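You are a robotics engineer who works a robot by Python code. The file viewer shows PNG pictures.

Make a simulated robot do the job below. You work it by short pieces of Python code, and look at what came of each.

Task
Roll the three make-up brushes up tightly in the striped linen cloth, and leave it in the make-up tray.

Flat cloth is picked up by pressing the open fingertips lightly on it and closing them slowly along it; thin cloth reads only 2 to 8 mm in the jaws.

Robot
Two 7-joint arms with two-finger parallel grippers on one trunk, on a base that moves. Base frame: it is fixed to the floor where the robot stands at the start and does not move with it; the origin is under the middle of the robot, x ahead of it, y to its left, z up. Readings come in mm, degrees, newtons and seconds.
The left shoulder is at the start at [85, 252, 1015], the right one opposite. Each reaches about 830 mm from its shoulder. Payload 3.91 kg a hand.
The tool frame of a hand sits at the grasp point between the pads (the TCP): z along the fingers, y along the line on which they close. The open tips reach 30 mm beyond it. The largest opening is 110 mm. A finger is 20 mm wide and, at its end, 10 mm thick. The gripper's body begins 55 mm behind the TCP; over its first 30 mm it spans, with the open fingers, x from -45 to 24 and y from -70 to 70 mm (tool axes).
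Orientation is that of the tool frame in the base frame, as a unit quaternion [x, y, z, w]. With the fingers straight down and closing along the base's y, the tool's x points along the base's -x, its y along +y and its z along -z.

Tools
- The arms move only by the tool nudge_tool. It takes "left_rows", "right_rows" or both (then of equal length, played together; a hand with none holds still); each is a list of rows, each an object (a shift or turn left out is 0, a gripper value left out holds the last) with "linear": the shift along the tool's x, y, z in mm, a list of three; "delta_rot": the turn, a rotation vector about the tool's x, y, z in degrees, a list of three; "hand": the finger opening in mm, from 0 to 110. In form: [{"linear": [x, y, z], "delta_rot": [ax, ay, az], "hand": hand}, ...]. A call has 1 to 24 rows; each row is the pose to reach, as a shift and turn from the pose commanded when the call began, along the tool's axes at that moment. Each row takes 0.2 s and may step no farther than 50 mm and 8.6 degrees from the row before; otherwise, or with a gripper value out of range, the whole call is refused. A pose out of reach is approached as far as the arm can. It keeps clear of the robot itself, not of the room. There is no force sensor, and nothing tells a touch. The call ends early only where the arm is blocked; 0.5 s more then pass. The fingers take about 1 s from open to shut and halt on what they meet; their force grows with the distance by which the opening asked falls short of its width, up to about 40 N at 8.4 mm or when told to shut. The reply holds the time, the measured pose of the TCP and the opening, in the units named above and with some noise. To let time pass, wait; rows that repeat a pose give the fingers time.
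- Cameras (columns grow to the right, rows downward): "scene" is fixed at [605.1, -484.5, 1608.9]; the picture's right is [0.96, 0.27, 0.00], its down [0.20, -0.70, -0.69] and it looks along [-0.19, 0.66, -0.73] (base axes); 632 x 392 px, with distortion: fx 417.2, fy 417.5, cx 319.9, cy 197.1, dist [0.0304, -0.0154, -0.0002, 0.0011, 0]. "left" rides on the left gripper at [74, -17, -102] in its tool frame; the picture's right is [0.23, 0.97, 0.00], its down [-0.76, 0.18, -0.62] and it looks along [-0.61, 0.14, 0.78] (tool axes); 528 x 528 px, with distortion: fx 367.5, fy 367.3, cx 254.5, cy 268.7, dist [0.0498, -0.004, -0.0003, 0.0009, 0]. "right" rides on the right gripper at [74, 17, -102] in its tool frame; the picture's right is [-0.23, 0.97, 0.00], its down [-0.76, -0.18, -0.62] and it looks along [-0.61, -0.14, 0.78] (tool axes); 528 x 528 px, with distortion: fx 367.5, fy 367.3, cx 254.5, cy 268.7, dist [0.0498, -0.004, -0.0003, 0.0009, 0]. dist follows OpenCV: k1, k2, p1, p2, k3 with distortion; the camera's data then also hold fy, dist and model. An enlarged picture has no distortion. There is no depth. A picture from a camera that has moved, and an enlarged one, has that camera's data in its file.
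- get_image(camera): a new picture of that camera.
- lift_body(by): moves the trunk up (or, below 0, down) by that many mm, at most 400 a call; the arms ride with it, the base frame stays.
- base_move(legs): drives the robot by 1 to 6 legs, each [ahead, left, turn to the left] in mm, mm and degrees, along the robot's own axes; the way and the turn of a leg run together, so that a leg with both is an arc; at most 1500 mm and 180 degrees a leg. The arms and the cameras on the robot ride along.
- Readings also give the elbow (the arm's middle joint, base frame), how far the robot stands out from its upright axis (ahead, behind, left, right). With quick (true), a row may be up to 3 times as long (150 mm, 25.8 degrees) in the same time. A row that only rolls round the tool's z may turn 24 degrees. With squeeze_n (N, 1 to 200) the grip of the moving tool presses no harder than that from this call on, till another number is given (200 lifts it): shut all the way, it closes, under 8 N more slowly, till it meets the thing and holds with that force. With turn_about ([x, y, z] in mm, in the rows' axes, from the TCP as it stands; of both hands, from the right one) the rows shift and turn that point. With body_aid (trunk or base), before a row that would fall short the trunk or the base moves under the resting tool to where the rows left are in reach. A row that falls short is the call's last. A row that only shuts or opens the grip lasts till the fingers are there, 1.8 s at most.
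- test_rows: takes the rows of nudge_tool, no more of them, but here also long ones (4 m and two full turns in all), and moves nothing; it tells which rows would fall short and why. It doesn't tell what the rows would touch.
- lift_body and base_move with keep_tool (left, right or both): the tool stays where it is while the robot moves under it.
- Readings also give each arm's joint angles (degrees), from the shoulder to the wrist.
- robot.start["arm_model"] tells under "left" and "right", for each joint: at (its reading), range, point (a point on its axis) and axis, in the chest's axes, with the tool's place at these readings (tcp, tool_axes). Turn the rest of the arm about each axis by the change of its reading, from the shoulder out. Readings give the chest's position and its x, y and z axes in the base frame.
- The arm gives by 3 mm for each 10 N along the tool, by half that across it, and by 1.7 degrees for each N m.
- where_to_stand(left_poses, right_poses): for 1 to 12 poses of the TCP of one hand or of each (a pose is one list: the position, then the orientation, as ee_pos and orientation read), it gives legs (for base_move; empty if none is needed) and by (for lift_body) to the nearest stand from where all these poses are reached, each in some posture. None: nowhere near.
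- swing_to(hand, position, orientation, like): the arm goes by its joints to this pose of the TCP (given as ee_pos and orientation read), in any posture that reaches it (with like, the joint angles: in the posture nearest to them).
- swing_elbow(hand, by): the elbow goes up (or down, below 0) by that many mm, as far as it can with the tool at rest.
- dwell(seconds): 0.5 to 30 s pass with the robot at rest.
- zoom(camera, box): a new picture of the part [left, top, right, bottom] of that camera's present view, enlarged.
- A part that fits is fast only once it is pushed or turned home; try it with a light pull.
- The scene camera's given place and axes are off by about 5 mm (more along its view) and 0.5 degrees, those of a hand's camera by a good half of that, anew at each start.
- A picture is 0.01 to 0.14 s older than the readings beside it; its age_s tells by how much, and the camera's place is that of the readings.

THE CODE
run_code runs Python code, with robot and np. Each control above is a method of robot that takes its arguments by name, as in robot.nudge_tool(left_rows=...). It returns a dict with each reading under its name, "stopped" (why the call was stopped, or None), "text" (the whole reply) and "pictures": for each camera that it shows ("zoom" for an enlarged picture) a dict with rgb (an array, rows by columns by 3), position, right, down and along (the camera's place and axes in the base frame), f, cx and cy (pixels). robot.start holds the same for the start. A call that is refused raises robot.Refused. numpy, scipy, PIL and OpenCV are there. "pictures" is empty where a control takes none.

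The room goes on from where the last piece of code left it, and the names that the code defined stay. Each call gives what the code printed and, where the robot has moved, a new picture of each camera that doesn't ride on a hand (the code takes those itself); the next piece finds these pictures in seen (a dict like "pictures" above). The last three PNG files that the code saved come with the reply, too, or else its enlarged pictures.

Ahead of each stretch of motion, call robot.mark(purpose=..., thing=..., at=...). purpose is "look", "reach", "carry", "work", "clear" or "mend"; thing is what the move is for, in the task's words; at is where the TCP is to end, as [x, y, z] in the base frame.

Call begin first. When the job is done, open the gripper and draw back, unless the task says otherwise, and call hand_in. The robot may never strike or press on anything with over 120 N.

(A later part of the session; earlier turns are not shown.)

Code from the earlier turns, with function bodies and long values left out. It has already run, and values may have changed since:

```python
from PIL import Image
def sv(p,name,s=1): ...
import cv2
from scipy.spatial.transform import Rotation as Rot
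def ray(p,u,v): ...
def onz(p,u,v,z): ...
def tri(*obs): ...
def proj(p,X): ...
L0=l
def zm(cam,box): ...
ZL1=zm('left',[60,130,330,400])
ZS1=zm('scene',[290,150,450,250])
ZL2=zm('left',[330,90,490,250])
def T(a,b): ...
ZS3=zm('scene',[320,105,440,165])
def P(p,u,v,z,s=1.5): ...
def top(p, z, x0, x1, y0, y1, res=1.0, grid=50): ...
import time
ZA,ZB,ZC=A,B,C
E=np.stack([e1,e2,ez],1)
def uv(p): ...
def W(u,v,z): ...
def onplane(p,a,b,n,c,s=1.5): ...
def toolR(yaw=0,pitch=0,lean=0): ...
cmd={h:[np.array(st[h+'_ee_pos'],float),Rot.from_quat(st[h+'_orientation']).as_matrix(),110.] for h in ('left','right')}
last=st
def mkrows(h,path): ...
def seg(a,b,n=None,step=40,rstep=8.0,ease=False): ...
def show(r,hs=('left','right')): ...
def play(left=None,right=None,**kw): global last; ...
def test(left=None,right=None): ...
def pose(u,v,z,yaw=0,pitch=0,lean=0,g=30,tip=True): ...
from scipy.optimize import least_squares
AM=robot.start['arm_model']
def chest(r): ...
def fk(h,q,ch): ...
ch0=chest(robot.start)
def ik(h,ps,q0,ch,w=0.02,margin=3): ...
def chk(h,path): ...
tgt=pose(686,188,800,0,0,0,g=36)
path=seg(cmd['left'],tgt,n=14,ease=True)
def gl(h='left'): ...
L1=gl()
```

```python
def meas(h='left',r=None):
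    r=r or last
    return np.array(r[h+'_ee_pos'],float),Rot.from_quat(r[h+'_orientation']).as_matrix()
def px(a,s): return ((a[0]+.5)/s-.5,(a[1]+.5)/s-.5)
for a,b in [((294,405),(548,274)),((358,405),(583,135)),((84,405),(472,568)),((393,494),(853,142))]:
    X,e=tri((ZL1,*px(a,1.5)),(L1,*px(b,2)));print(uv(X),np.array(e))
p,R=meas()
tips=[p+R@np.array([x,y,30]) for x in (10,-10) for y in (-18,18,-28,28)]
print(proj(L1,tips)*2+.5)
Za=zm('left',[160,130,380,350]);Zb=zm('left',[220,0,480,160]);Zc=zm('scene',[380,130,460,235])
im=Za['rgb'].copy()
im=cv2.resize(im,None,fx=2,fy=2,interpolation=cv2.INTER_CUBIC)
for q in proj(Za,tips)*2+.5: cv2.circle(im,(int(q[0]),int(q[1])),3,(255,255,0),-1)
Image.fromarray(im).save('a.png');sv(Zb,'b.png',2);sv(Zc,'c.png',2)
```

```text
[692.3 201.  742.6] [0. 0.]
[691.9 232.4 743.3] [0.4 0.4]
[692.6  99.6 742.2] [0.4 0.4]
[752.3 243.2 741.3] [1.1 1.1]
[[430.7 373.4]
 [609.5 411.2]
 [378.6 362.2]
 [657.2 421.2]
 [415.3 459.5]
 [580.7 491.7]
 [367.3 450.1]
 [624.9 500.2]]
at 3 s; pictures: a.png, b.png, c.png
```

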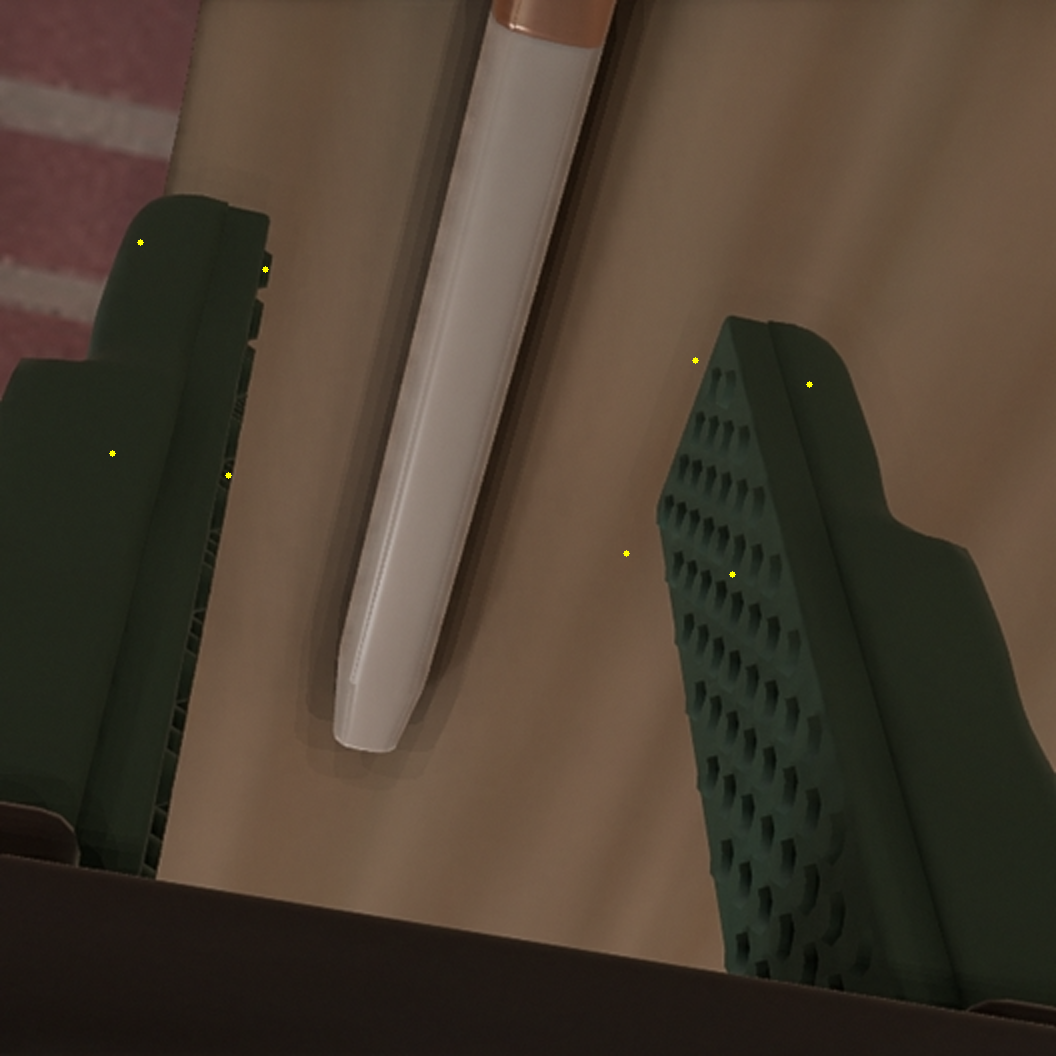

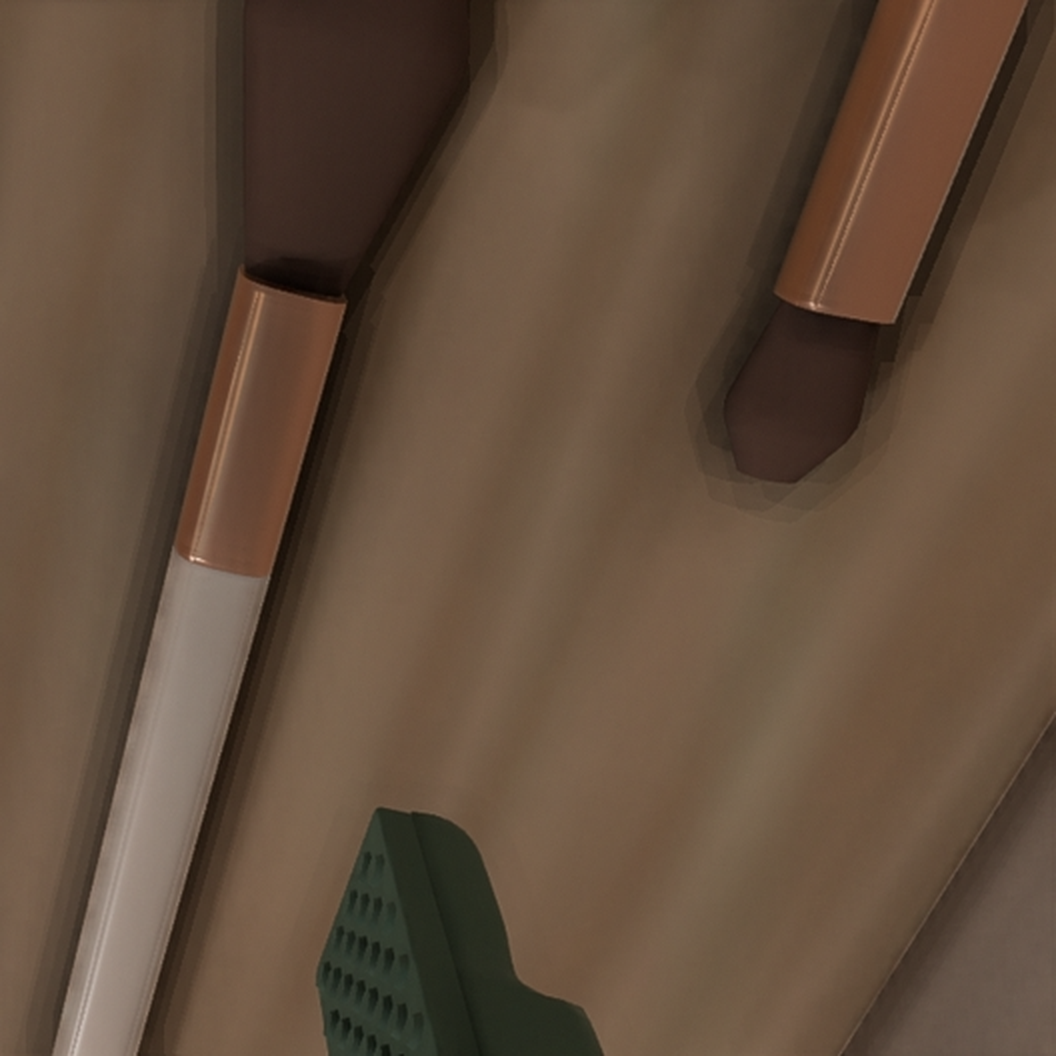

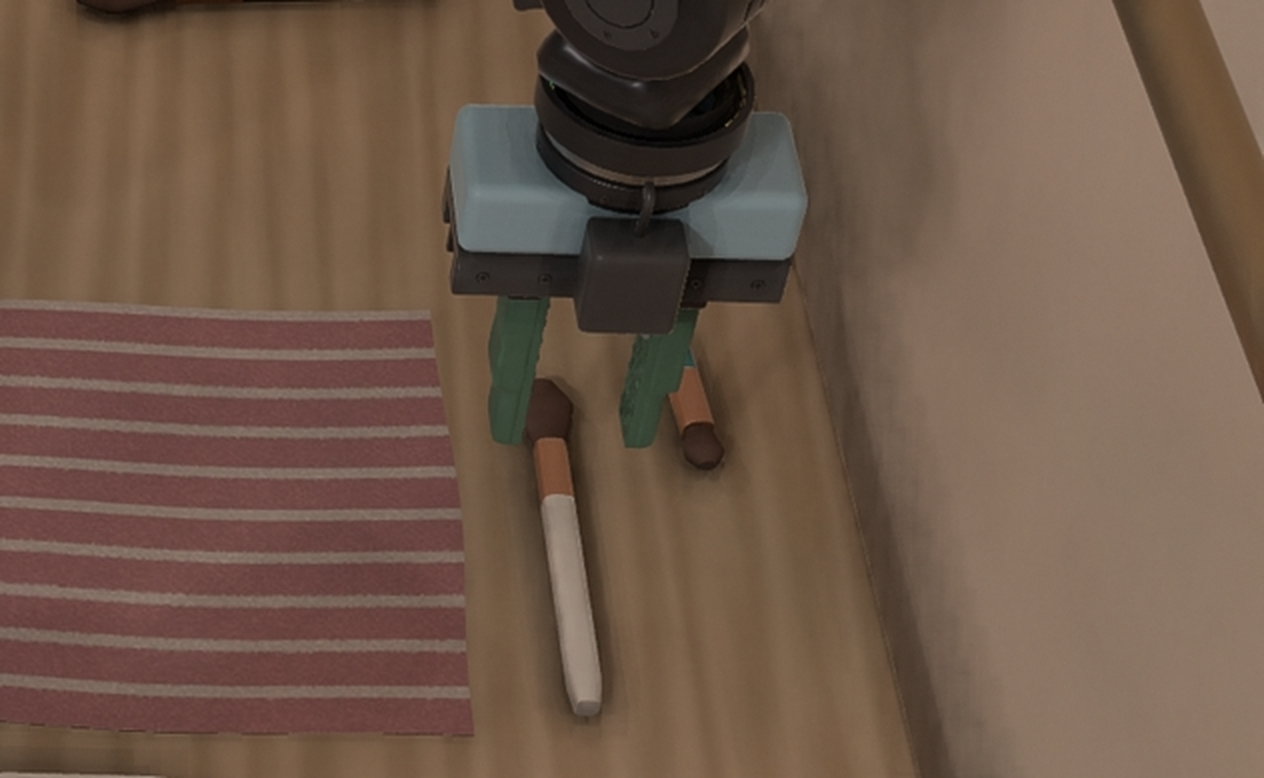

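```python
pose0=meas('left',robot.start); pose1=meas()
def corr(p,c,hp=None):
    """corrected camera; c=[dx,dy,dz,rx,ry,rz] in tool axes (hand) or base axes (scene)"""
    B=np.eye(3) if hp is None else hp[1]
    Q=Rot.from_rotvec(B@np.radians(c[3:6])).as_matrix()
    q=dict(p); q['position']=np.array(p['position'])+B@c[:3]
    for k in('right','down','along'): q[k]=Q@np.array(p[k])
    return q
OBS=[] # (picture, handpose or None, point name, pixel, sigma)
def add(p,hp,name,a,s,sig=1.0): OBS.append((p,hp,name,np.array(px(a,s)),sig))
for k,a in enumerate([(607,131),(611,161),(614,192),(619,223),(624,255),(629,288),(633,322),(635,356),(635,391),(638,428)]):
    if k<9: add(ZS1,None,'s%d'%k,a,1.5,1.5)
for k,a in enumerate([(521,331),(474,331),(426,333),(378,335),(330,336),(282,336),(234,335),(185,333),(136,330)]): add(ZL1,pose0,'s%d'%k,a,1.5,1.5)
for k,a in [(3,(427,10)),(4,(418,130)),(5,(407,230)),(6,(393,314))]: add(L1,pose1,'s%d'%k,a,2,1.5)
add(ZS1,None,'c_nl',(104,114),1.5,1.5);add(L0,pose0,'c_nl',(469,0),2,1.5)
add(ZS1,None,'wf',(706,273),1.5,2);add(ZL1,pose0,'wf',(297,408),1.5,2);add(Zb,pose1,'wf',(226,572),2,4)
add(ZS1,None,'tf',(816,215),1.5,2);add(ZL1,pose0,'tf',(394,497),1.5,2);add(Zb,pose1,'tf',(850,317),2,4)
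add(ZS3,None,'bf',(376,234),1.5,2);add(ZL2,pose0,'bf',(389,542),1.5,3)
TIP=[(Za,pose1,36.1,10,-1,(269,213),2),(Za,pose1,36.1,10,1,(730,316),2),(Za,pose1,36.1,-10,1,(659,512),2),
 (ZC,pose0,110,10,1,(487,190),1.5),(ZC,pose0,110,-10,1,(438,279),1.5),(ZL1,pose0,110,10,-1,(160,66),1.5),(ZL1,pose0,110,-10,-1,(160,205),1.5)]
STIP=[(Zc,pose1,np.array([-10,-23,30]),(505,443),2),(Zc,pose1,np.array([-10,23.5,30]),(638,446),2),(ZA,pose0,np.array([0,-63,30]),(554,445),1.5),(ZA,pose0,np.array([0,55,30]),(611,332),1.5)]
names=sorted({o[2] for o in OBS})
X0=np.array([tri(*[(o[0],*o[3]) for o in OBS if o[2]==n])[0] for n in names])
def res(x):
    ch,cs,dl,zc=x[:6],x[6:12],x[12],x[13];X=x[14:].reshape(-1,3);r=[]
    for p,hp,n,a,sig in OBS:
        r+=list((proj(corr(p,cs if hp is None else ch,hp),X[names.index(n)])[0]-a)/sig)
    for p,hp,w,xx,sg,a,s in TIP:
        r+=list((proj(corr(p,ch,hp),hp[0]+hp[1]@np.array([xx,sg*(w/2+dl),30]))[0]-px(a,s))/2.5)
    for p,hp,t,a,s in STIP:
        r+=list((proj(corr(p,cs),hp[0]+hp[1]@t)[0]-px(a,s))/5)
    for n in names:
        if n[0] in 'sc': r.append((X[names.index(n),2]-zc)/1.0)
    return np.r_[r,ch[:3]/3,ch[3:]/.3,cs[:3]/6,cs[3:]/.5,(dl-.7)/.7]
sol=least_squares(res,np.r_[np.zeros(13),740,X0.ravel()])
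x=sol.x;np.set_printoptions(precision=2)
cov=np.linalg.inv(sol.jac.T@sol.jac)
print(x[:14],np.sqrt(np.diag(cov))[:14],np.sqrt(np.mean(sol.fun**2)))
for n,X in zip(names,x[14:].reshape(-1,3)):print(n,uv(X))
CH,CS=x[:6],x[6:12]
print(sol.fun.round(1))
```

```text
[ -3.67  -1.08  -0.84   0.13   0.07   0.04  -2.22  -1.25  -2.85  -0.16
   0.2   -0.14   0.85 743.43] [0.6  0.44 0.96 0.15 0.16 0.14 4.77 4.39 4.69 0.23 0.24 0.23 0.29 1.74] 0.7699480219035025
bf [583.81 512.32 753.29]
c_nl [392.91 313.07 743.35]
s0 [651.92 308.59 743.64]
s1 [652.16 287.05 743.43]
s2 [652.47 265.06 743.5 ]
s3 [652.78 243.44 743.7 ]
s4 [653.81 221.63 743.46]
s5 [654.22 199.68 743.27]
s6 [653.75 177.76 743.16]
s7 [652.92 155.25 743.38]
s8 [651.08 133.41 743.44]
tf [747.57 241.44 753.31]
wf [689.9  200.73 753.12]
[-0.   0.3 -0.2  0.1  0.4 -0.2 -0.  -0.4  0.3 -0.3  0.1 -0.3 -0.4 -0.4
 -0.2  0.1 -0.2  0.1  0.2  0.   0.1  0.2 -0.1 -0.4  0.2 -0.8  0.4 -0.5
  0.5 -0.2  0.4 -0.2  0.   0.2  0.1  0.2  0.4  0.2 -0.   0.3 -0.1  0.4
  0.2  0.6  0.1 -0.1 -0.1 -0.   0.1  0.3 -1.1  0.7 -0.1 -0.9 -0.   0.4
 -0.3  0.9 -0.2 -0.4  0.1 -0.1 -0.1 -0.1  2.2  2.7  1.   1.7  0.7  2.1
 -1.4 -3.5 -1.9 -1.7 -1.5 -2.1 -1.2 -1.4  0.4  0.7  0.   0.8 -0.3  0.2
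 -0.6  0.6 -0.1  0.2 -0.   0.1  0.3  0.  -0.2 -0.3 -0.1  0.  -1.2 -0.4
 -0.3  0.4  0.2  0.1 -0.4 -0.2 -0.5 -0.3  0.4 -0.3  0.2]
at 3 s; pictures: none, as the robot has not moved
```

```python
np.set_printoptions(precision=1)
def chbase(dx,dy,hd,dz=0):
    Q=Rot.from_rotvec([0,0,np.radians(hd)]).as_matrix(); c,C=ch0
    return Q@c+np.array([dx,dy,dz]),Q@C
rng=np.random.default_rng(0)
def multi(h,ps,ch,n=12):
    rg=np.array(AM[h]['range']);out=[]
    for i in range(n):
        q0=rng.uniform(rg[:,0]*.8,rg[:,1]*.8) if i else np.array(AM[h]['at'])
        q,e=ik(h,ps,q0,ch,w=0.003)
        if e<1.5: out.append((q.round(0),fk(h,q,ch)[2][3].round(0)))
    return out
t0=time.time()
for b in [(0,0,0),(0,0,15),(0,60,15)]:
    for yaw in (180,0):
        print(b,yaw)
        for o in multi('right',pose(520,137,750,yaw,0,-5),chbase(*b),8): print('   ',*o)
print(time.time()-t0)
```

```text
(0, 0, 0) 180
(0, 0, 0) 0
(0, 0, 15) 180
    [  94.  -15.  -53.   68.   44. -109.  -26.] [392. -45. 870.]
    [  99.  -12.  -60.   68.   53. -104.  -22.] [408. -55. 887.]
    [125.  -7. -98.  68. -86.  77. 166.] [ 446.  -70. 1010.]
    [  90.  -18.  -46.   68.   34. -112.  -31.] [374. -33. 856.]
(0, 0, 15) 0
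    [  90.  -18.  -46.   68.   34. -112.  150.] [374. -33. 856.]
    [  90.  -18.  -46.   68.   34. -112.  149.] [374. -33. 856.]
    [  91.  -17.  -48.   68.   37. -111.  151.] [379. -36. 860.]
    [  92.  -17.  -48.   68.   37. -111.  151.] [380. -37. 861.]
    [ 105.   -9.  -69.   68. -117.   98.  -18.] [425. -64. 913.]
(0, 60, 15) 180
    [  94.   -2.  -58.   83. -126.  110.  161.] [422. -49. 860.]
    [110.   4. -79.  83.  75. -93. -11.] [460. -72. 934.]
    [114.   5. -84.  83.  80. -89. -10.] [465. -74. 956.]
(0, 60, 15) 0
    [  92.   -4.  -55.   83.   50. -112.  159.] [413. -42. 850.]
    [105.   3. -73.  83.  69. -98. 167.] [452. -68. 911.]
    [124.   4. -97.  83. -89.  78.  -9.] [ 470.  -72. 1008.]
    [ 131.    3. -106.   83.  -81.   71.  -10.] [ 467.  -66. 1041.]
5.231705665588379
at 3 s; pictures: none, as the robot has not moved
```

```python
qL=np.array(last['left_joint angles'])
for b in [(0,80,15),(0,100,20),(20,100,20),(0,110,25)]:
    ch=chbase(*b);print(b,'shoulders',uv(fk('left',qL,ch)[2][1]),uv(fk('right',qL,ch)[2][1]))
    q=qL
    for a in [(640,267,743,0,0,3),(535,267,760,0,-45,3),(575,202,750,0,0),(575,202,750,0,28),(575,202,750,0,0),(575,202,760,0,-30),(575,202,760,0,-58),(490,-85,760,0,0)]:
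        q,e=ik('left',pose(*a),q,ch);print('  L',a,round(e,1),q.round(0),uv(fk('left',q,ch)[2][3]).round(0))
    for q in (np.array([110.,4,-79,83,75,-93,-11]),):
        for a in [(640,137,743,180,0,-3),(590,137,800,180,-20,-3),(535,137,760,180,-45,-3)]:
            q,e=ik('right',pose(*a),q,ch);print('  R',a,round(e,1),q.round(0),uv(fk('right',q,ch)[2][3]).round(0))
```

```text
(0, 80, 15) shoulders [  96.8  331.6 1015.2] [ 111.8 -172.2 1015.2]
  L (640, 267, 743, 0, 0, 3) 29.4 [-61. 144.  90.  85.  87. -77. -43.] [377. 511. 986.]
  L (535, 267, 760, 0, -45, 3) 0.0 [-63. 130.  77. 134.  27. -76.   3.] [322. 575. 976.]
  L (575, 202, 750, 0, 0) 39.8 [-61. 144.  90. 100.  84. -78. -27.] [377. 511. 985.]
  L (575, 202, 750, 0, 28) 84.4 [-62. 144.  90.  89. 105. -83. -37.] [377. 511. 983.]
  L (575, 202, 750, 0, 0) 39.8 [-61. 144.  90. 100.  84. -78. -27.] [377. 511. 985.]
  L (575, 202, 760, 0, -30) 9.7 [-63. 144.  87. 116.  51. -79.  -7.] [376. 511. 974.]
  L (575, 202, 760, 0, -58) 10.1 [-63. 144.  71. 127.  12. -82.  14.] [373. 512. 966.]
  L (490, -85, 760, 0, 0) 214.3 [-63. 144.  86. 122.  74. -43.  -3.] [375. 511. 974.]
  R (640, 137, 743, 180, 0, -3) 0.0 [114.  -5. -79.  48.  76. -90. -36.] [ 434. -105.  960.]
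  R (590, 137, 800, 180, -20, -3) 0.0 [115.   7. -80.  88.  61. -92. -11.] [ 442. -172.  966.]
  R (535, 137, 760, 180, -45, -3) 0.0 [110.   8. -94. 111.  29. -98.  11.] [ 434. -178.  926.]
(0, 100, 20) shoulders [  79.   356.9 1015.2] [ 137.8 -143.6 1015.2]
  L (640, 267, 743, 0, 0, 3) 69.7 [-62. 144.  90.  92.  85. -67. -41.] [342. 560. 981.]
  L (535, 267, 760, 0, -45, 3) 0.0 [-63. 140.  78. 130.  28. -77.   3.] [326. 577. 971.]
  L (575, 202, 750, 0, 0) 81.1 [-62. 144.  90. 105.  81. -68. -27.] [342. 560. 980.]
  L (575, 202, 750, 0, 28) 124.4 [-62. 144.  90.  95. 103. -73. -36.] [342. 560. 980.]
  L (575, 202, 750, 0, 0) 81.1 [-62. 144.  90. 105.  81. -68. -27.] [342. 560. 980.]
  L (575, 202, 760, 0, -30) 49.3 [-63. 144.  86. 118.  50. -67. -10.] [341. 560. 974.]
  L (575, 202, 760, 0, -58) 45.1 [-63. 144.  73. 126.  12. -69.   9.] [339. 561. 967.]
  L (490, -85, 760, 0, 0) 259.2 [-63. 144.  84. 124.  72. -38.  -4.] [341. 560. 973.]
  R (640, 137, 743, 180, 0, -3) 0.0 [113.   9. -78.  65.  76. -91. -29.] [ 465. -129.  950.]
  R (590, 137, 800, 180, -20, -3) 0.0 [114.  17. -79.  99.  61. -95.  -7.] [ 466. -176.  961.]
  R (535, 137, 760, 180, -45, -3) 0.0 [ 109.   17.  -93.  119.   28. -101.   14.] [ 457. -173.  921.]
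(20, 100, 20) shoulders [  98.5  352.3 1015.2] [ 157.3 -148.2 1015.2]
  L (640, 267, 743, 0, 0, 3) 57.8 [-62. 144.  90.  93.  85. -70. -39.] [361. 556. 981.]
  L (535, 267, 760, 0, -45, 3) 0.0 [-63. 139.  77. 134.  27. -79.   5.] [340. 579. 971.]
  L (575, 202, 750, 0, 0) 71.1 [-62. 144.  90. 107.  82. -71. -25.] [361. 556. 980.]
  L (575, 202, 750, 0, 28) 113.2 [-62. 144.  90.  96. 104. -75. -34.] [361. 556. 980.]
  L (575, 202, 750, 0, 0) 71.1 [-62. 144.  90. 107.  82. -71. -25.] [361. 556. 980.]
  L (575, 202, 760, 0, -30) 41.9 [-63. 144.  86. 120.  50. -71.  -8.] [360. 556. 974.]
  L (575, 202, 760, 0, -58) 40.2 [-63. 144.  72. 129.  11. -73.  11.] [358. 557. 967.]
  L (490, -85, 760, 0, 0) 252.0 [-63. 144.  84. 126.  72. -39.  -3.] [360. 556. 973.]
  R (640, 137, 743, 180, 0, -3) 0.0 [112.  10. -78.  70.  76. -92. -25.] [ 484. -140.  946.]
  R (590, 137, 800, 180, -20, -3) 0.0 [114.  17. -79. 102.  61. -96.  -3.] [ 485. -178.  960.]
  R (535, 137, 760, 180, -45, -3) 0.0 [ 109.   15.  -95.  121.   29. -104.   17.] [ 478. -167.  922.]
(0, 110, 25) shoulders [  58.5  370.5 1015.2] [ 160.7 -123.  1015.2]
  L (640, 267, 743, 0, 0, 3) 107.5 [-63. 144.  90.  96.  82. -59. -40.] [302. 596. 976.]
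  L (535, 267, 760, 0, -45, 3) 16.2 [-63. 144.  79. 127.  29. -71.  -0.] [301. 596. 970.]
  L (575, 202, 750, 0, 0) 117.7 [-63. 144.  89. 108.  79. -60. -28.] [302. 596. 975.]
  L (575, 202, 750, 0, 28) 161.0 [-63. 144.  90. 100. 102. -65. -35.] [302. 596. 976.]
  L (575, 202, 750, 0, 0) 117.7 [-63. 144.  89. 108.  79. -60. -28.] [302. 596. 975.]
  L (575, 202, 760, 0, -30) 84.0 [-63. 144.  85. 118.  49. -57. -13.] [302. 596. 973.]
  L (575, 202, 760, 0, -58) 75.7 [-63. 144.  74. 124.  12. -58.   6.] [300. 596. 968.]
  L (490, -85, 760, 0, 0) 296.4 [-63. 144.  83. 127.  70. -34.  -6.] [301. 596. 972.]
  R (640, 137, 743, 180, 0, -3) 0.0 [111.  20. -77.  76.  76. -92. -24.] [ 487. -142.  944.]
  R (590, 137, 800, 180, -20, -3) 0.0 [113.  26. -77. 106.  62. -96.  -3.] [ 485. -178.  958.]
  R (535, 137, 760, 180, -45, -3) 0.0 [ 107.   24.  -93.  126.   27. -105.   16.] [ 477. -167.  918.]
at 3 s; pictures: none, as the robot has not moved
```

```python
for b in [(0,0,0),(10,100,13),(10,150,13),(10,150,5)]:
    ch=chbase(*b);print(b,'shoulders',uv(fk('left',qL,ch)[2][1]),uv(fk('right',qL,ch)[2][1]))
    for q in (np.array([120.,30,-95,85,87,-77,-43]),):
      for a in [(640,267,743,0,0,3),(535,267,760,0,-45,3),(575,202,750,0,0),(575,202,750,0,28),(575,202,750,0,0),(575,202,760,0,-30),(575,202,760,0,-58),(490,-85,760,0,0)]:
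        q,e=ik('left',pose(*a),q,ch);print('  L',a,round(e,1),q.round(0),uv(fk('left',q,ch)[2][3]).round(0))
    for q in (np.array([110.,4,-79,83,75,-93,-11]),):
        for a in [(640,137,743,180,0,-3),(535,137,760,180,-45,-3),(575,202,750,180,25,0),(490,-85,760,180,0,0)]:
            q,e=ik('right',pose(*a),q,ch);print('  R',a,round(e,1),q.round(0),uv(fk('right',q,ch)[2][3]).round(0))
```

```text
(0, 0, 0) shoulders [ 141.4  224.8 1015.2] [  25.5 -265.7 1015.2]
  L (640, 267, 743, 0, 0, 3) 0.0 [122.  61. -94.  87.  91. -81. -50.] [ 387.  451. 1002.]
  L (535, 267, 760, 0, -45, 3) 6.6 [ 114.   90. -103.  141.   26.  -60.   -6.] [ 246.  542. 1003.]
  L (575, 202, 750, 0, 0) 0.0 [120.  60. -92. 105.  86. -85. -31.] [390. 447. 999.]
  L (575, 202, 750, 0, 28) 0.0 [ 117.   47.  -90.   76.  105. -104.  -46.] [433. 385. 983.]
  L (575, 202, 750, 0, 0) 0.0 [117.  60. -88. 105.  85. -87. -32.] [389. 448. 991.]
  L (575, 202, 760, 0, -30) 0.0 [112.  70. -89. 129.  51. -77. -12.] [348. 486. 985.]
  L (575, 202, 760, 0, -58) 0.0 [100.  71. -95. 138.   3. -78.   7.] [330. 494. 956.]
  L (490, -85, 760, 0, 0) 0.0 [ 106.   16.  -73.   97.   73. -103.   -0.] [461. 216. 918.]
  R (640, 137, 743, 180, 0, -3) 85.7 [117. -20. -90.  47.  82. -64. -36.] [ 350. -196.  973.]
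  R (535, 137, 760, 180, -45, -3) 8.7 [103. -20. -90.  81.  24. -85.  -5.] [ 332. -192.  905.]
  R (575, 202, 750, 180, 25, 0) 136.7 [117. -20. -90.  50. 100. -68. -31.] [ 350. -196.  972.]
  R (490, -85, 760, 180, 0, 0) 0.0 [ 129.    7. -101.   89.   94.  -80.  -22.] [ 347. -354. 1032.]
(10, 100, 13) shoulders [ 120.   345.9 1015.2] [ 117.3 -158.1 1015.2]
  L (640, 267, 743, 0, 0, 3) 0.0 [122.  31. -94.  81.  90. -81. -41.] [420. 492. 997.]
  L (535, 267, 760, 0, -45, 3) 0.0 [107.  51. -93. 138.  24. -84.   1.] [343. 584. 942.]
  L (575, 202, 750, 0, 0) 0.0 [109.  27. -76.  94.  76. -97. -25.] [421. 468. 938.]
  L (575, 202, 750, 0, 28) 0.0 [ 110.   14.  -75.   61.   93. -112.  -40.] [441. 399. 939.]
  L (575, 202, 750, 0, 0) 0.0 [108.  26. -74.  94.  75. -99. -25.] [420. 466. 930.]
  L (575, 202, 760, 0, -30) 0.0 [104.  33. -78. 119.  45. -93. -10.] [398. 501. 915.]
  L (575, 202, 760, 0, -58) 0.0 [ 98.  35. -90. 128.   5. -93.   1.] [379. 510. 884.]
  L (490, -85, 760, 0, 0) 0.0 [ 103.  -20.  -70.   66.   59. -105.  -12.] [405. 204. 913.]
  R (640, 137, 743, 180, 0, -3) 0.0 [114.  -3. -79.  54.  76. -90. -34.] [ 443. -112.  956.]
  R (535, 137, 760, 180, -45, -3) 0.0 [ 106.    8.  -91.  114.   26. -100.    8.] [ 432. -179.  905.]
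  R (575, 202, 750, 180, 25, 0) 17.1 [118. -20. -90.  27. 103. -99. -42.] [419. -18. 980.]
  R (490, -85, 760, 180, 0, 0) 0.0 [118.  44. -88. 118.  84. -90. -17.] [ 373. -371.  983.]
(10, 150, 13) shoulders [ 131.5  394.5 1015.2] [ 128.8 -109.5 1015.2]
  L (640, 267, 743, 0, 0, 3) 0.0 [122.  26. -94.  81.  90. -81. -35.] [443. 514. 996.]
  L (535, 267, 760, 0, -45, 3) 0.0 [110.  40. -97. 137.  25. -91.   8.] [395. 586. 940.]
  L (575, 202, 750, 0, 0) 0.0 [109.  20. -76.  93.  75. -99. -20.] [444. 479. 932.]
  L (575, 202, 750, 0, 28) 0.0 [ 109.    9.  -73.   60.   91. -112.  -36.] [454. 414. 932.]
  L (575, 202, 750, 0, 0) 0.0 [ 107.   19.  -74.   93.   73. -100.  -20.] [442. 476. 923.]
  L (575, 202, 760, 0, -30) 0.0 [105.  25. -80. 116.  44. -97.  -6.] [429. 506. 911.]
  L (575, 202, 760, 0, -58) 0.0 [101.  25. -95. 125.   7. -99.   5.] [418. 509. 888.]
  L (490, -85, 760, 0, 0) 21.7 [119. -20. -90.  65.  84. -84.  -4.] [432. 251. 985.]
  R (640, 137, 743, 180, 0, -3) 0.0 [112.   7. -79.  68.  76. -92. -31.] [ 456. -122.  948.]
  R (535, 137, 760, 180, -45, -3) 0.0 [ 104.   17.  -91.  123.   24. -102.    7.] [ 434. -178.  897.]
  R (575, 202, 750, 180, 25, 0) 0.1 [ 108.  -15.  -62.   37.   74. -112.  -40.] [436.  -1. 939.]
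  R (490, -85, 760, 180, 0, 0) 0.0 [  86.   45.  -50.  122.   72. -112.  -27.] [ 336. -330.  874.]
(10, 150, 5) shoulders [ 165.5  379.9 1015.2] [  92.8 -118.8 1015.2]
  L (640, 267, 743, 0, 0, 3) 0.0 [122.  40. -95.  92.  89. -81. -30.] [464. 529. 999.]
  L (535, 267, 760, 0, -45, 3) 12.5 [108.  49. -96. 141.  25. -95.  10.] [427. 574. 941.]
  L (575, 202, 750, 0, 0) 0.0 [108.  32. -76. 102.  77. -97. -14.] [471. 491. 937.]
  L (575, 202, 750, 0, 28) 0.0 [ 107.   23.  -72.   74.   95. -110.  -29.] [482. 439. 925.]
  L (575, 202, 750, 0, 0) 0.0 [ 106.   32.  -73.  102.   75. -100.  -15.] [468. 488. 925.]
  L (575, 202, 760, 0, -30) 0.0 [104.  36. -79. 124.  44. -99.  -1.] [457. 509. 916.]
  L (575, 202, 760, 0, -58) 0.0 [ 100.   35.  -95.  132.    5. -104.    9.] [450. 504. 891.]
  L (490, -85, 760, 0, 0) 0.0 [ 102.  -18.  -67.   67.   57. -107.   -6.] [432. 210. 908.]
  R (640, 137, 743, 180, 0, -3) 0.0 [114.  -8. -80.  52.  76. -90. -40.] [421. -92. 958.]
  R (535, 137, 760, 180, -45, -3) 0.0 [104.   8. -90. 116.  24. -97.   2.] [ 398. -182.  894.]
  R (575, 202, 750, 180, 25, 0) 22.9 [118. -20. -90.  34. 102. -98. -42.] [410. -22. 979.]
  R (490, -85, 760, 180, 0, 0) 0.0 [119.  41. -89. 114.  85. -89. -25.] [ 332. -350.  986.]
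at 3 s; pictures: none, as the robot has not moved
```

```python
def cam(p,h='left'):
    return corr(p,CH,meas(h)) if h=='left' else p
def topuv(p,z,u0,u1,v0,v1,res=.3,grid=20):
    us=np.arange(u0,u1,res);vs=np.arange(v1,v0,-res)
    U,V=np.meshgrid(us,vs)
    X=np.stack([U.ravel(),V.ravel(),np.full(U.size,z)],1)@E.T
    q=proj(p,X).reshape(U.shape+(2,)).astype(np.float32)
    behind=((X-p['position'])@p['along']<=0).reshape(U.shape); q[behind]=-10
    im=np.ascontiguousarray(cv2.remap(p['rgb'],q[...,0],q[...,1],cv2.INTER_CUBIC))
    ov=im.copy()
    if grid:
        for x in np.arange(np.ceil(u0/grid)*grid,u1,grid):
            a=int((x-u0)/res);cv2.line(ov,(a,0),(a,im.shape[0]),(0,255,255),1);cv2.putText(im,str(int(x)),(a+2,12),0,.4,(255,255,0))
        for y in np.arange(np.ceil(v0/grid)*grid,v1,grid):
            a=int((v1-y)/res);cv2.line(ov,(0,a),(im.shape[1],a),(0,255,255),1);cv2.putText(im,str(int(y)),(2,a-2),0,.4,(255,255,0))
    return cv2.addWeighted(im,.7,ov,.3,0)
L1c=cam(L1)
Image.fromarray(topuv(L1c,748,600,800,70,300,.25,10)).save('a.png')
Image.fromarray(topuv(corr(ZL1,CH,pose0),748,600,800,70,420,.35,20)).save('b.png')
Image.fromarray(topuv(corr(ZS3,CS),748,480,700,460,560,.25,20)).save('c.png')
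```

```text
at 3 s; pictures: a.png, b.png, c.png
```

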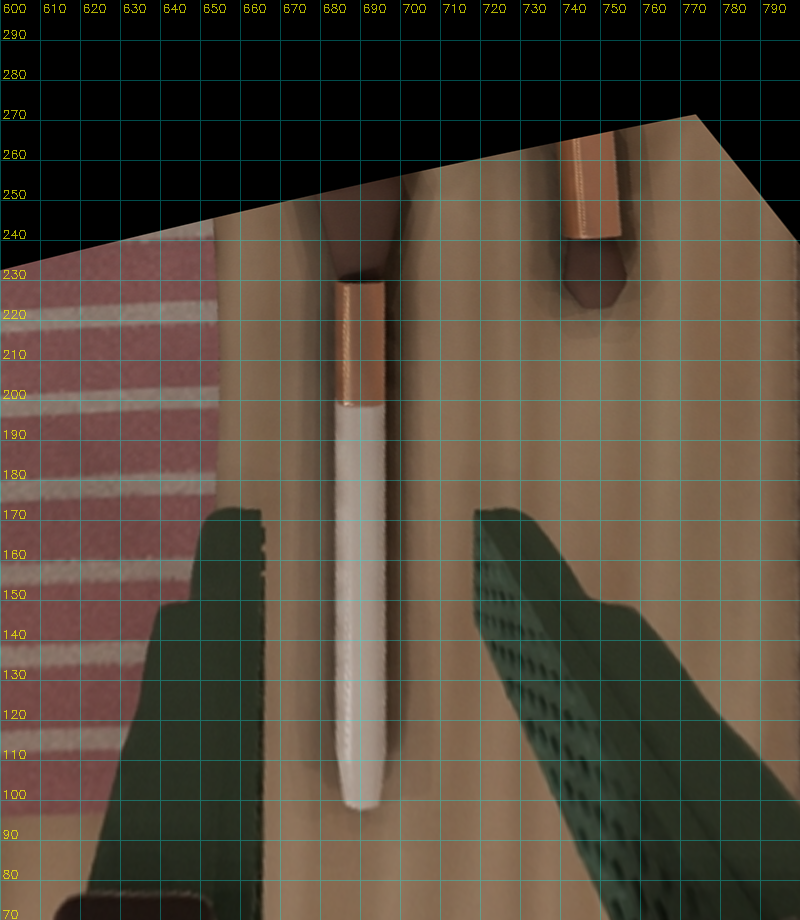

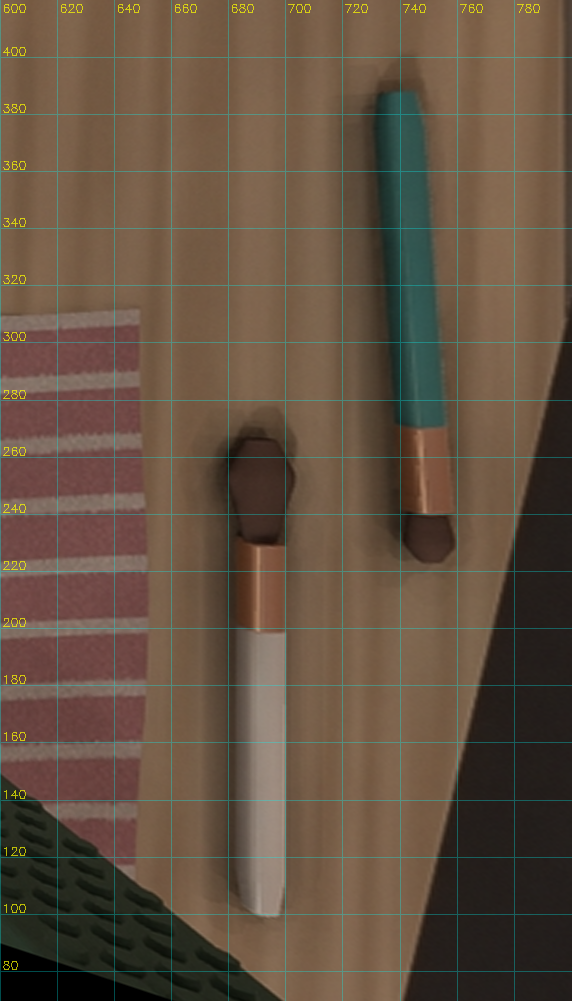

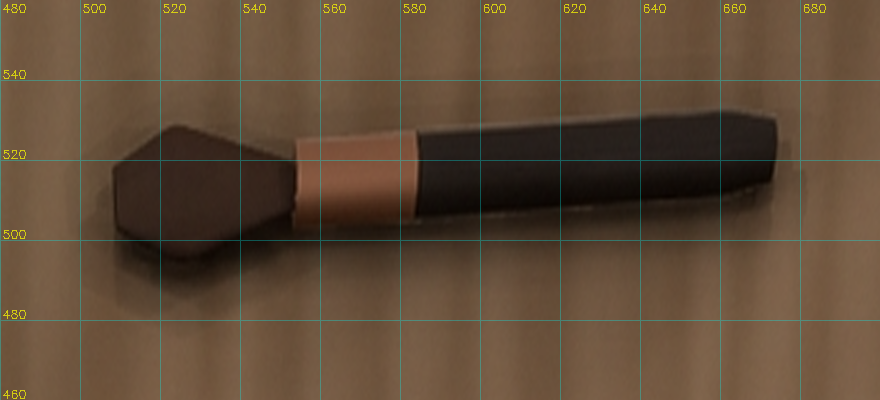

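```python
a=pose(690,184,760,0,g=30); b=pose(690,184,744.5,0,g=30)
play(left=seg(cmd['left'],a,n=2)+seg(a,b,n=2,ease=True)+[[b[0],b[1],0]],squeeze_n=12)
L2=cam(gl()); sv(L2,'a.png',1.5)
```

```text
left uvz [688.7 182.4 773.5] err [-1.3 -1.6 -1. ] rerr [-0.  -0.2 -0.2] w 11.6 elbow [354.4, 436.5, 1071.5] q [-39.8, 142.3, 51.5, 72.1, 111.9, -67.2, -51.0]
t 6.0 stopped None chest [67.1, -0.2, 1028.6]
at 6 s; pictures: scene, a.png
```

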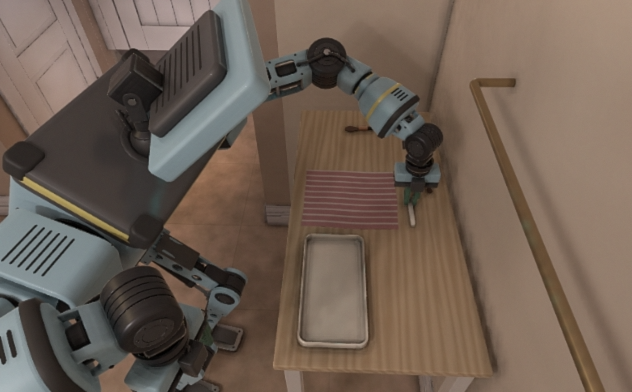

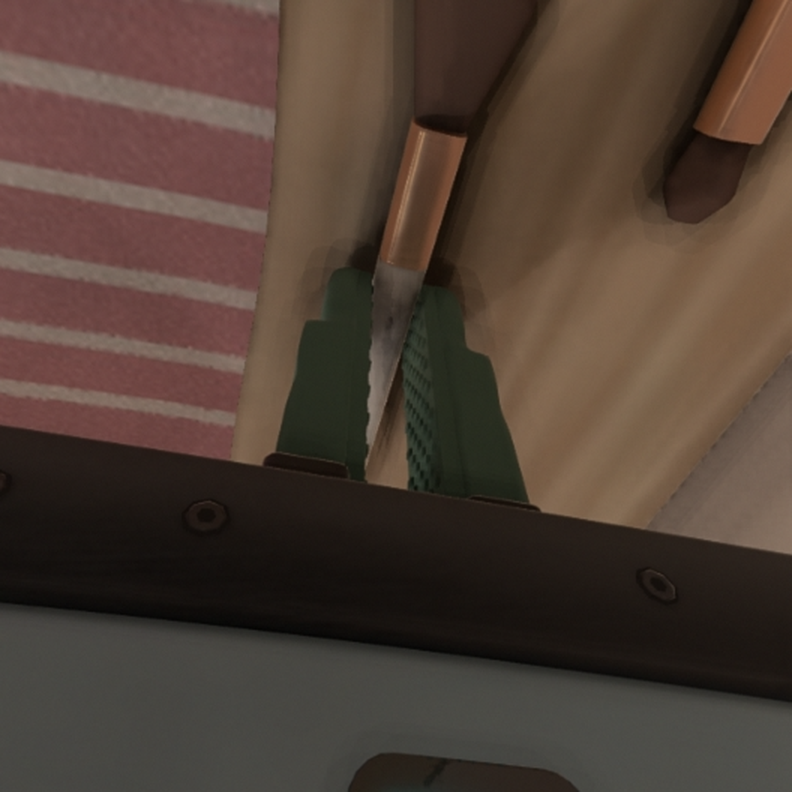

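```python
pose2=meas(); L2r=gl()
for k,a in [(4,(275,122)),(5,(267,222)),(6,(253,300)),(7,(242,363)),(8,(235,418))]: add(L2r,pose2,'s%d'%k,a,1.5,1.5)
sol=least_squares(res,sol.x);x=sol.x;cov=np.linalg.inv(sol.jac.T@sol.jac)
print(x[:14].round(2).tolist(),np.sqrt(np.diag(cov))[:14].round(2).tolist());CH,CS=x[:6],x[6:12]
a=pose(680,186,765,0,g=0); b=pose(575,200,765,0,g=0); c=pose(562,202,755,0,g=0); d=pose(562,202,746,0,g=0)
path=[pose(689,184,753,g=0),a]+seg(a,b,n=4)+[c,pose(562,202,748,g=0),d]
print(chk('left',path))
robot.mark(purpose='carry',thing='white make-up brush',at=[float(x) for x in d[0]])
play(left=path)
L3=cam(gl()); sv(L3,'a.png',1.5)
Zs=corr(zm('scene',[290,150,450,250]),CS); sv(Zs,'b.png',1.5)
```

```text
[-3.13, -1.27, -0.9, 0.03, -0.08, 0.12, -2.93, -1.09, -3.38, -0.12, 0.19, -0.2, 0.92, 744.28] [0.56, 0.42, 0.91, 0.14, 0.12, 0.14, 4.73, 4.27, 4.64, 0.23, 0.24, 0.22, 0.29, 1.31]
(9, [np.float64(26.48230541323772), 0])
left uvz [561.8 202.  775.5] err [-0.2 -0.  -0.5] rerr [-0.  -0.2 -0.2] w 11.6 elbow [292.7, 505.3, 1098.0] q [-27.1, 127.4, 43.4, 108.0, 99.8, -63.0, -30.7]
t 8.1 stopped None chest [67.1, -0.2, 1028.6]
at 8 s; pictures: scene, a.png, b.png
```

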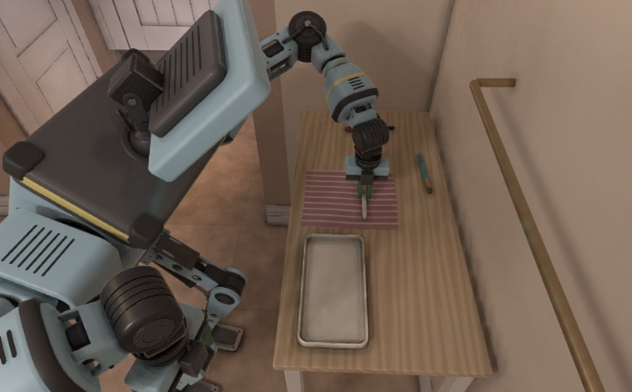

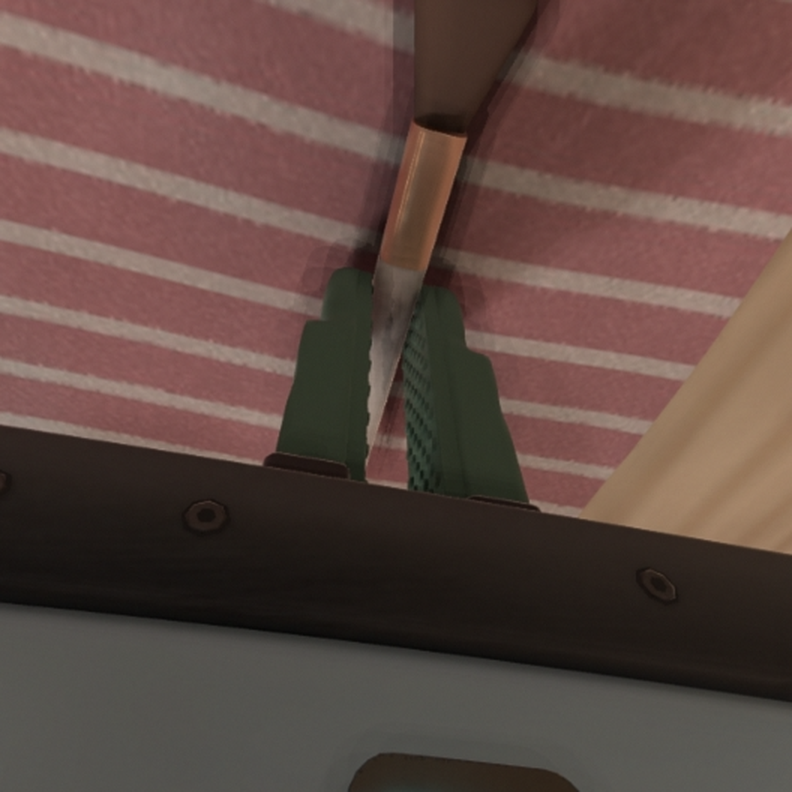

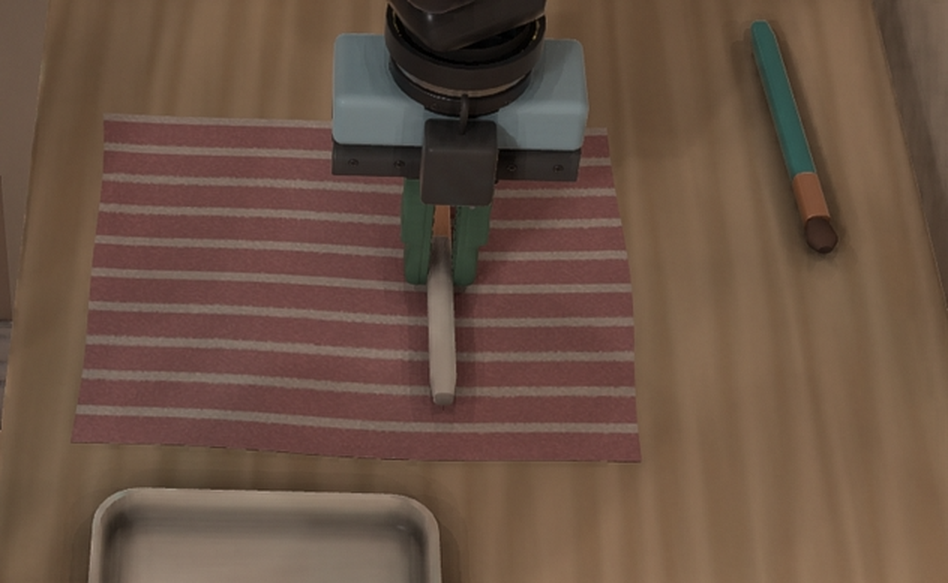

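```python
c0=cmd['left']
robot.mark(purpose='clear',thing='white make-up brush',at=[float(x) for x in pose(565,204,770)[0]])
play(left=[[c0[0],c0[1],24],pose(562,202,756,g=24),pose(568,206,775,g=26)])
robot.mark(purpose='reach',thing='teal make-up brush',at=[float(x) for x in pose(742.5,306,748,3.8,-7)[0]])
t=pose(740,306,782,3.8,-7,g=30)
path=seg(cmd['left'],t,n=7);print(chk('left',path))
play(left=path)
L4=cam(gl()); sv(L4,'a.png',1.5)
Image.fromarray(topuv(L4,749,660,820,200,400,.25,10)).save('b.png')
Zs=corr(zm('scene',[290,120,480,250]),CS); sv(Zs,'c.png',1.5)
```

```text
left uvz [567.6 205.  806.4] err [-0.4 -1.   1.4] rerr [-0.  -0.2 -0.2] w 26.2 elbow [280.0, 510.6, 1109.9] q [-23.7, 126.6, 44.4, 107.2, 102.7, -66.6, -33.1]
t 9.6 stopped None chest [67.1, -0.2, 1028.6]
(7, [np.float64(27.98891715311543), np.float64(1.137685019317091)])
left uvz [734.7 305.8 814.2] err [-1.6 -0.2  2.4] rerr [ 0.   0.1 -0.2] w 30.1 elbow [324.1, 477.6, 1076.1] q [-36.3, 133.8, 49.2, 62.8, 112.1, -66.7, -64.0]
t 11.5 stopped None chest [67.0, -0.1, 1028.6]
at 11 s; pictures: scene, a.png, b.png, c.png
```

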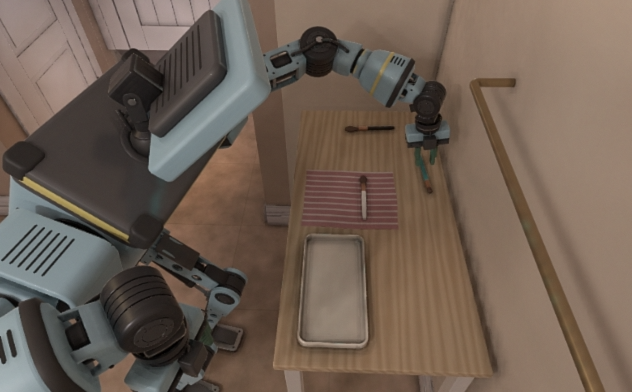

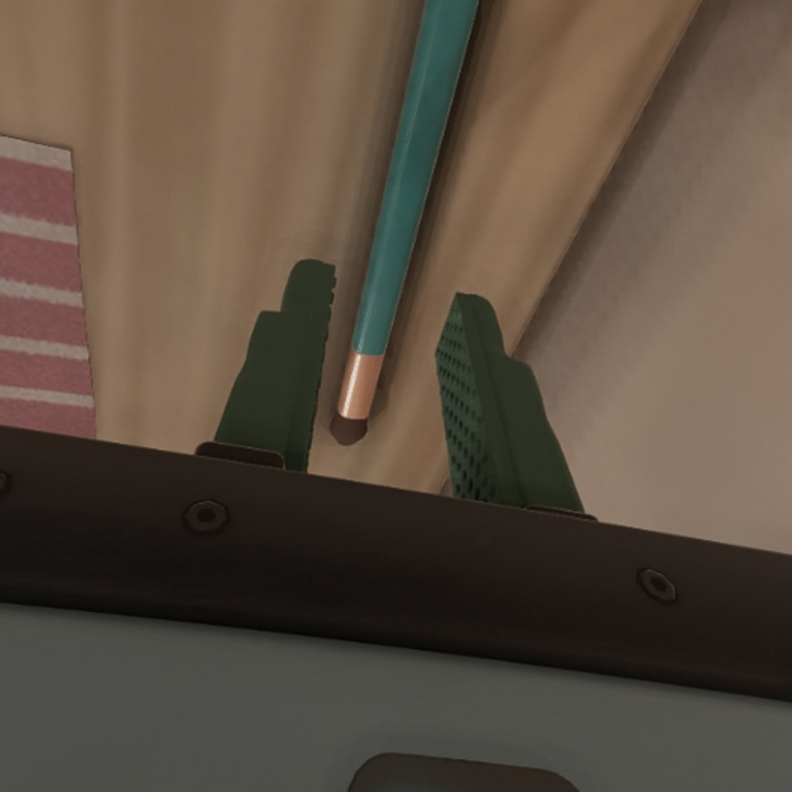

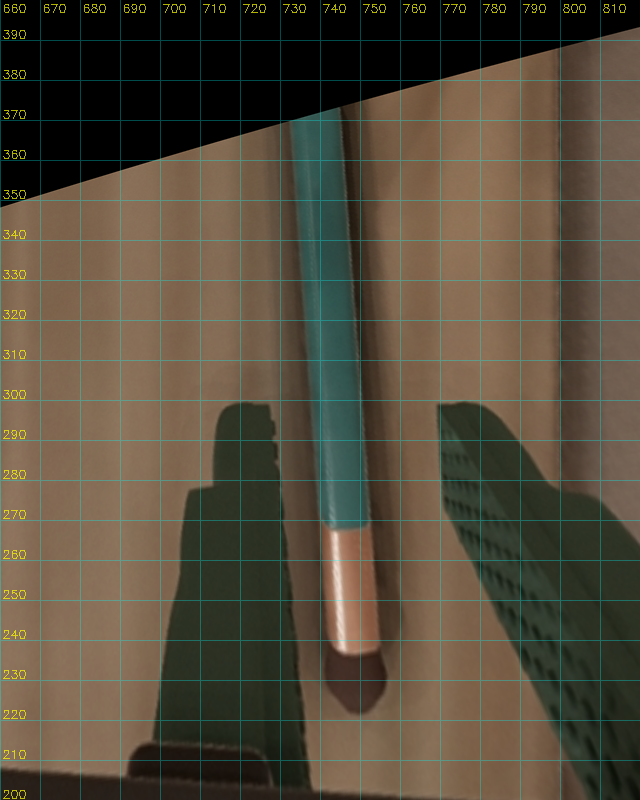

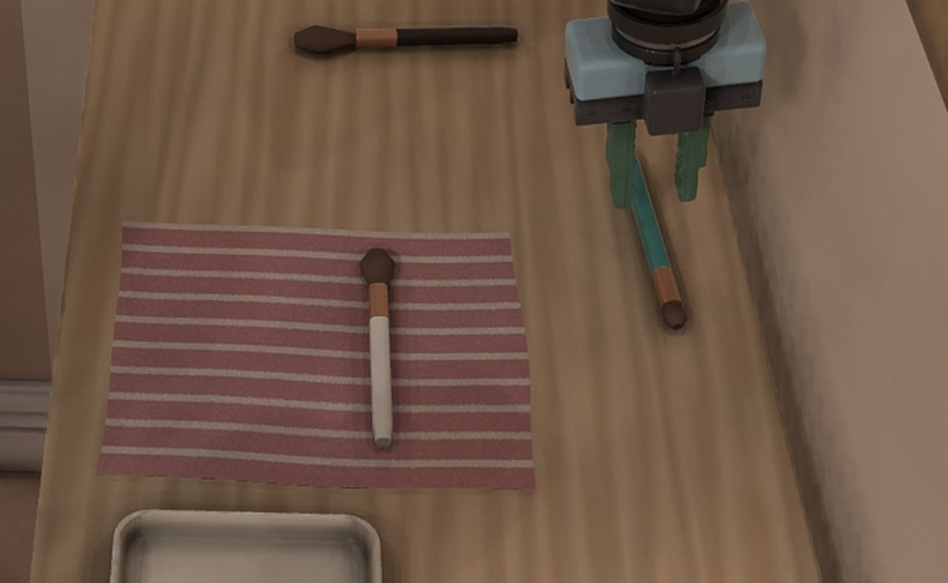

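```python
a=pose(744,305,760,4,-7,g=26); b=pose(744.5,305,748.5,4,-7,g=26)
play(left=[pose(742.5,305,771,4,-7,g=28),a]+seg(a,b,n=2,ease=True)+[[b[0],b[1],0]],squeeze_n=12)
L5=cam(gl()); sv(L5,'a.png',1.5)
```

```text
left uvz [741.5 302.  781.7] err [ 0.6 -3.   3.4] rerr [ 0.  -0.1 -0.3] w 0.1 elbow [332.9, 472.2, 1062.7] q [-40.4, 135.1, 49.4, 60.5, 112.4, -63.5, -64.5]
t 14.5 stopped None chest [66.6, -0.6, 1028.6]
at 14 s; pictures: scene, a.png
```

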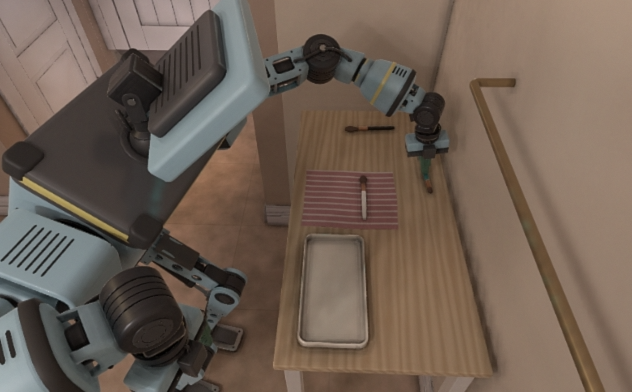

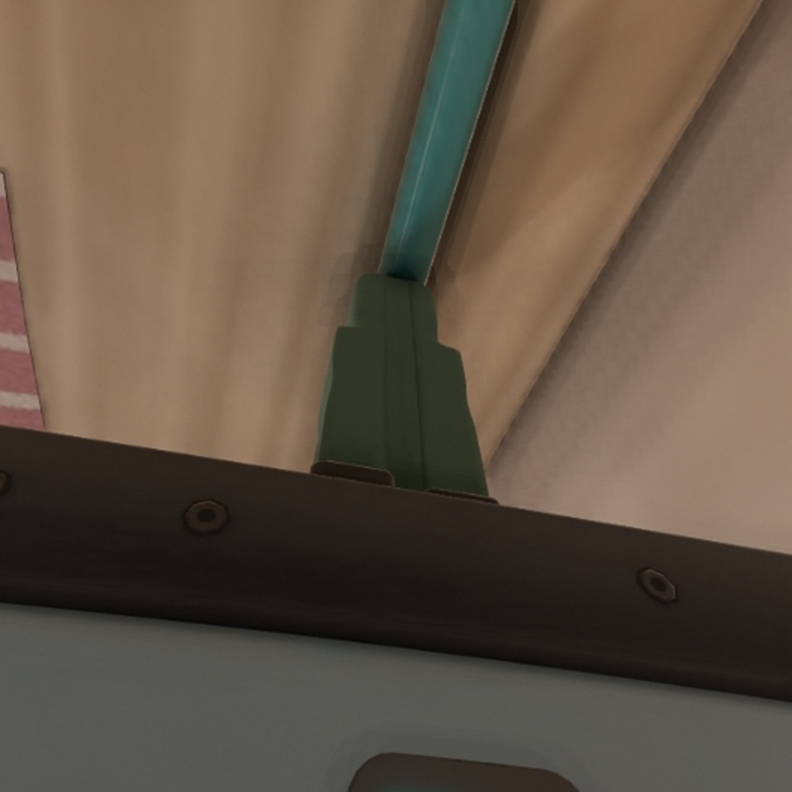

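```python
a=zm('scene',[350,205,380,225]);sv(a,'a.png',1.2)
b=zm('left',[230,100,340,210]);sv(b,'b.png',1.5)
L5r=gl()
for k,q in [(0,(3,172)),(1,(16,270)),(2,(28,343)),(3,(41,402))]:
    print(k,uv(onz(L5,*px(q,1.5),743)))
print([ (n,uv(X).round(1)) for n,X in zip(names,sol.x[14:].reshape(-1,3))])
```

```text
0 [651.7 312.3 743. ]
1 [651.7 288.1 743. ]
2 [652.3 265.8 743. ]
3 [653.9 244.6 743. ]
[('bf', array([584.7, 512.4, 754.2])), ('c_nl', array([393.6, 313.4, 744.2])), ('s0', array([652.5, 308.6, 744.5])), ('s1', array([652.7, 287.1, 744.3])), ('s2', array([653. , 265.1, 744.4])), ('s3', array([653.1, 243.5, 744.6])), ('s4', array([654.8, 221.2, 744.2])), ('s5', array([655.1, 199.3, 744.2])), ('s6', array([653.9, 177.5, 744.3])), ('s7', array([652.7, 155.6, 744.2])), ('s8', array([651.5, 133.8, 744. ])), ('tf', array([747.6, 241.4, 754.3])), ('wf', array([690. , 200.9, 754. ]))]
at 14 s; pictures: a.png, b.png
```

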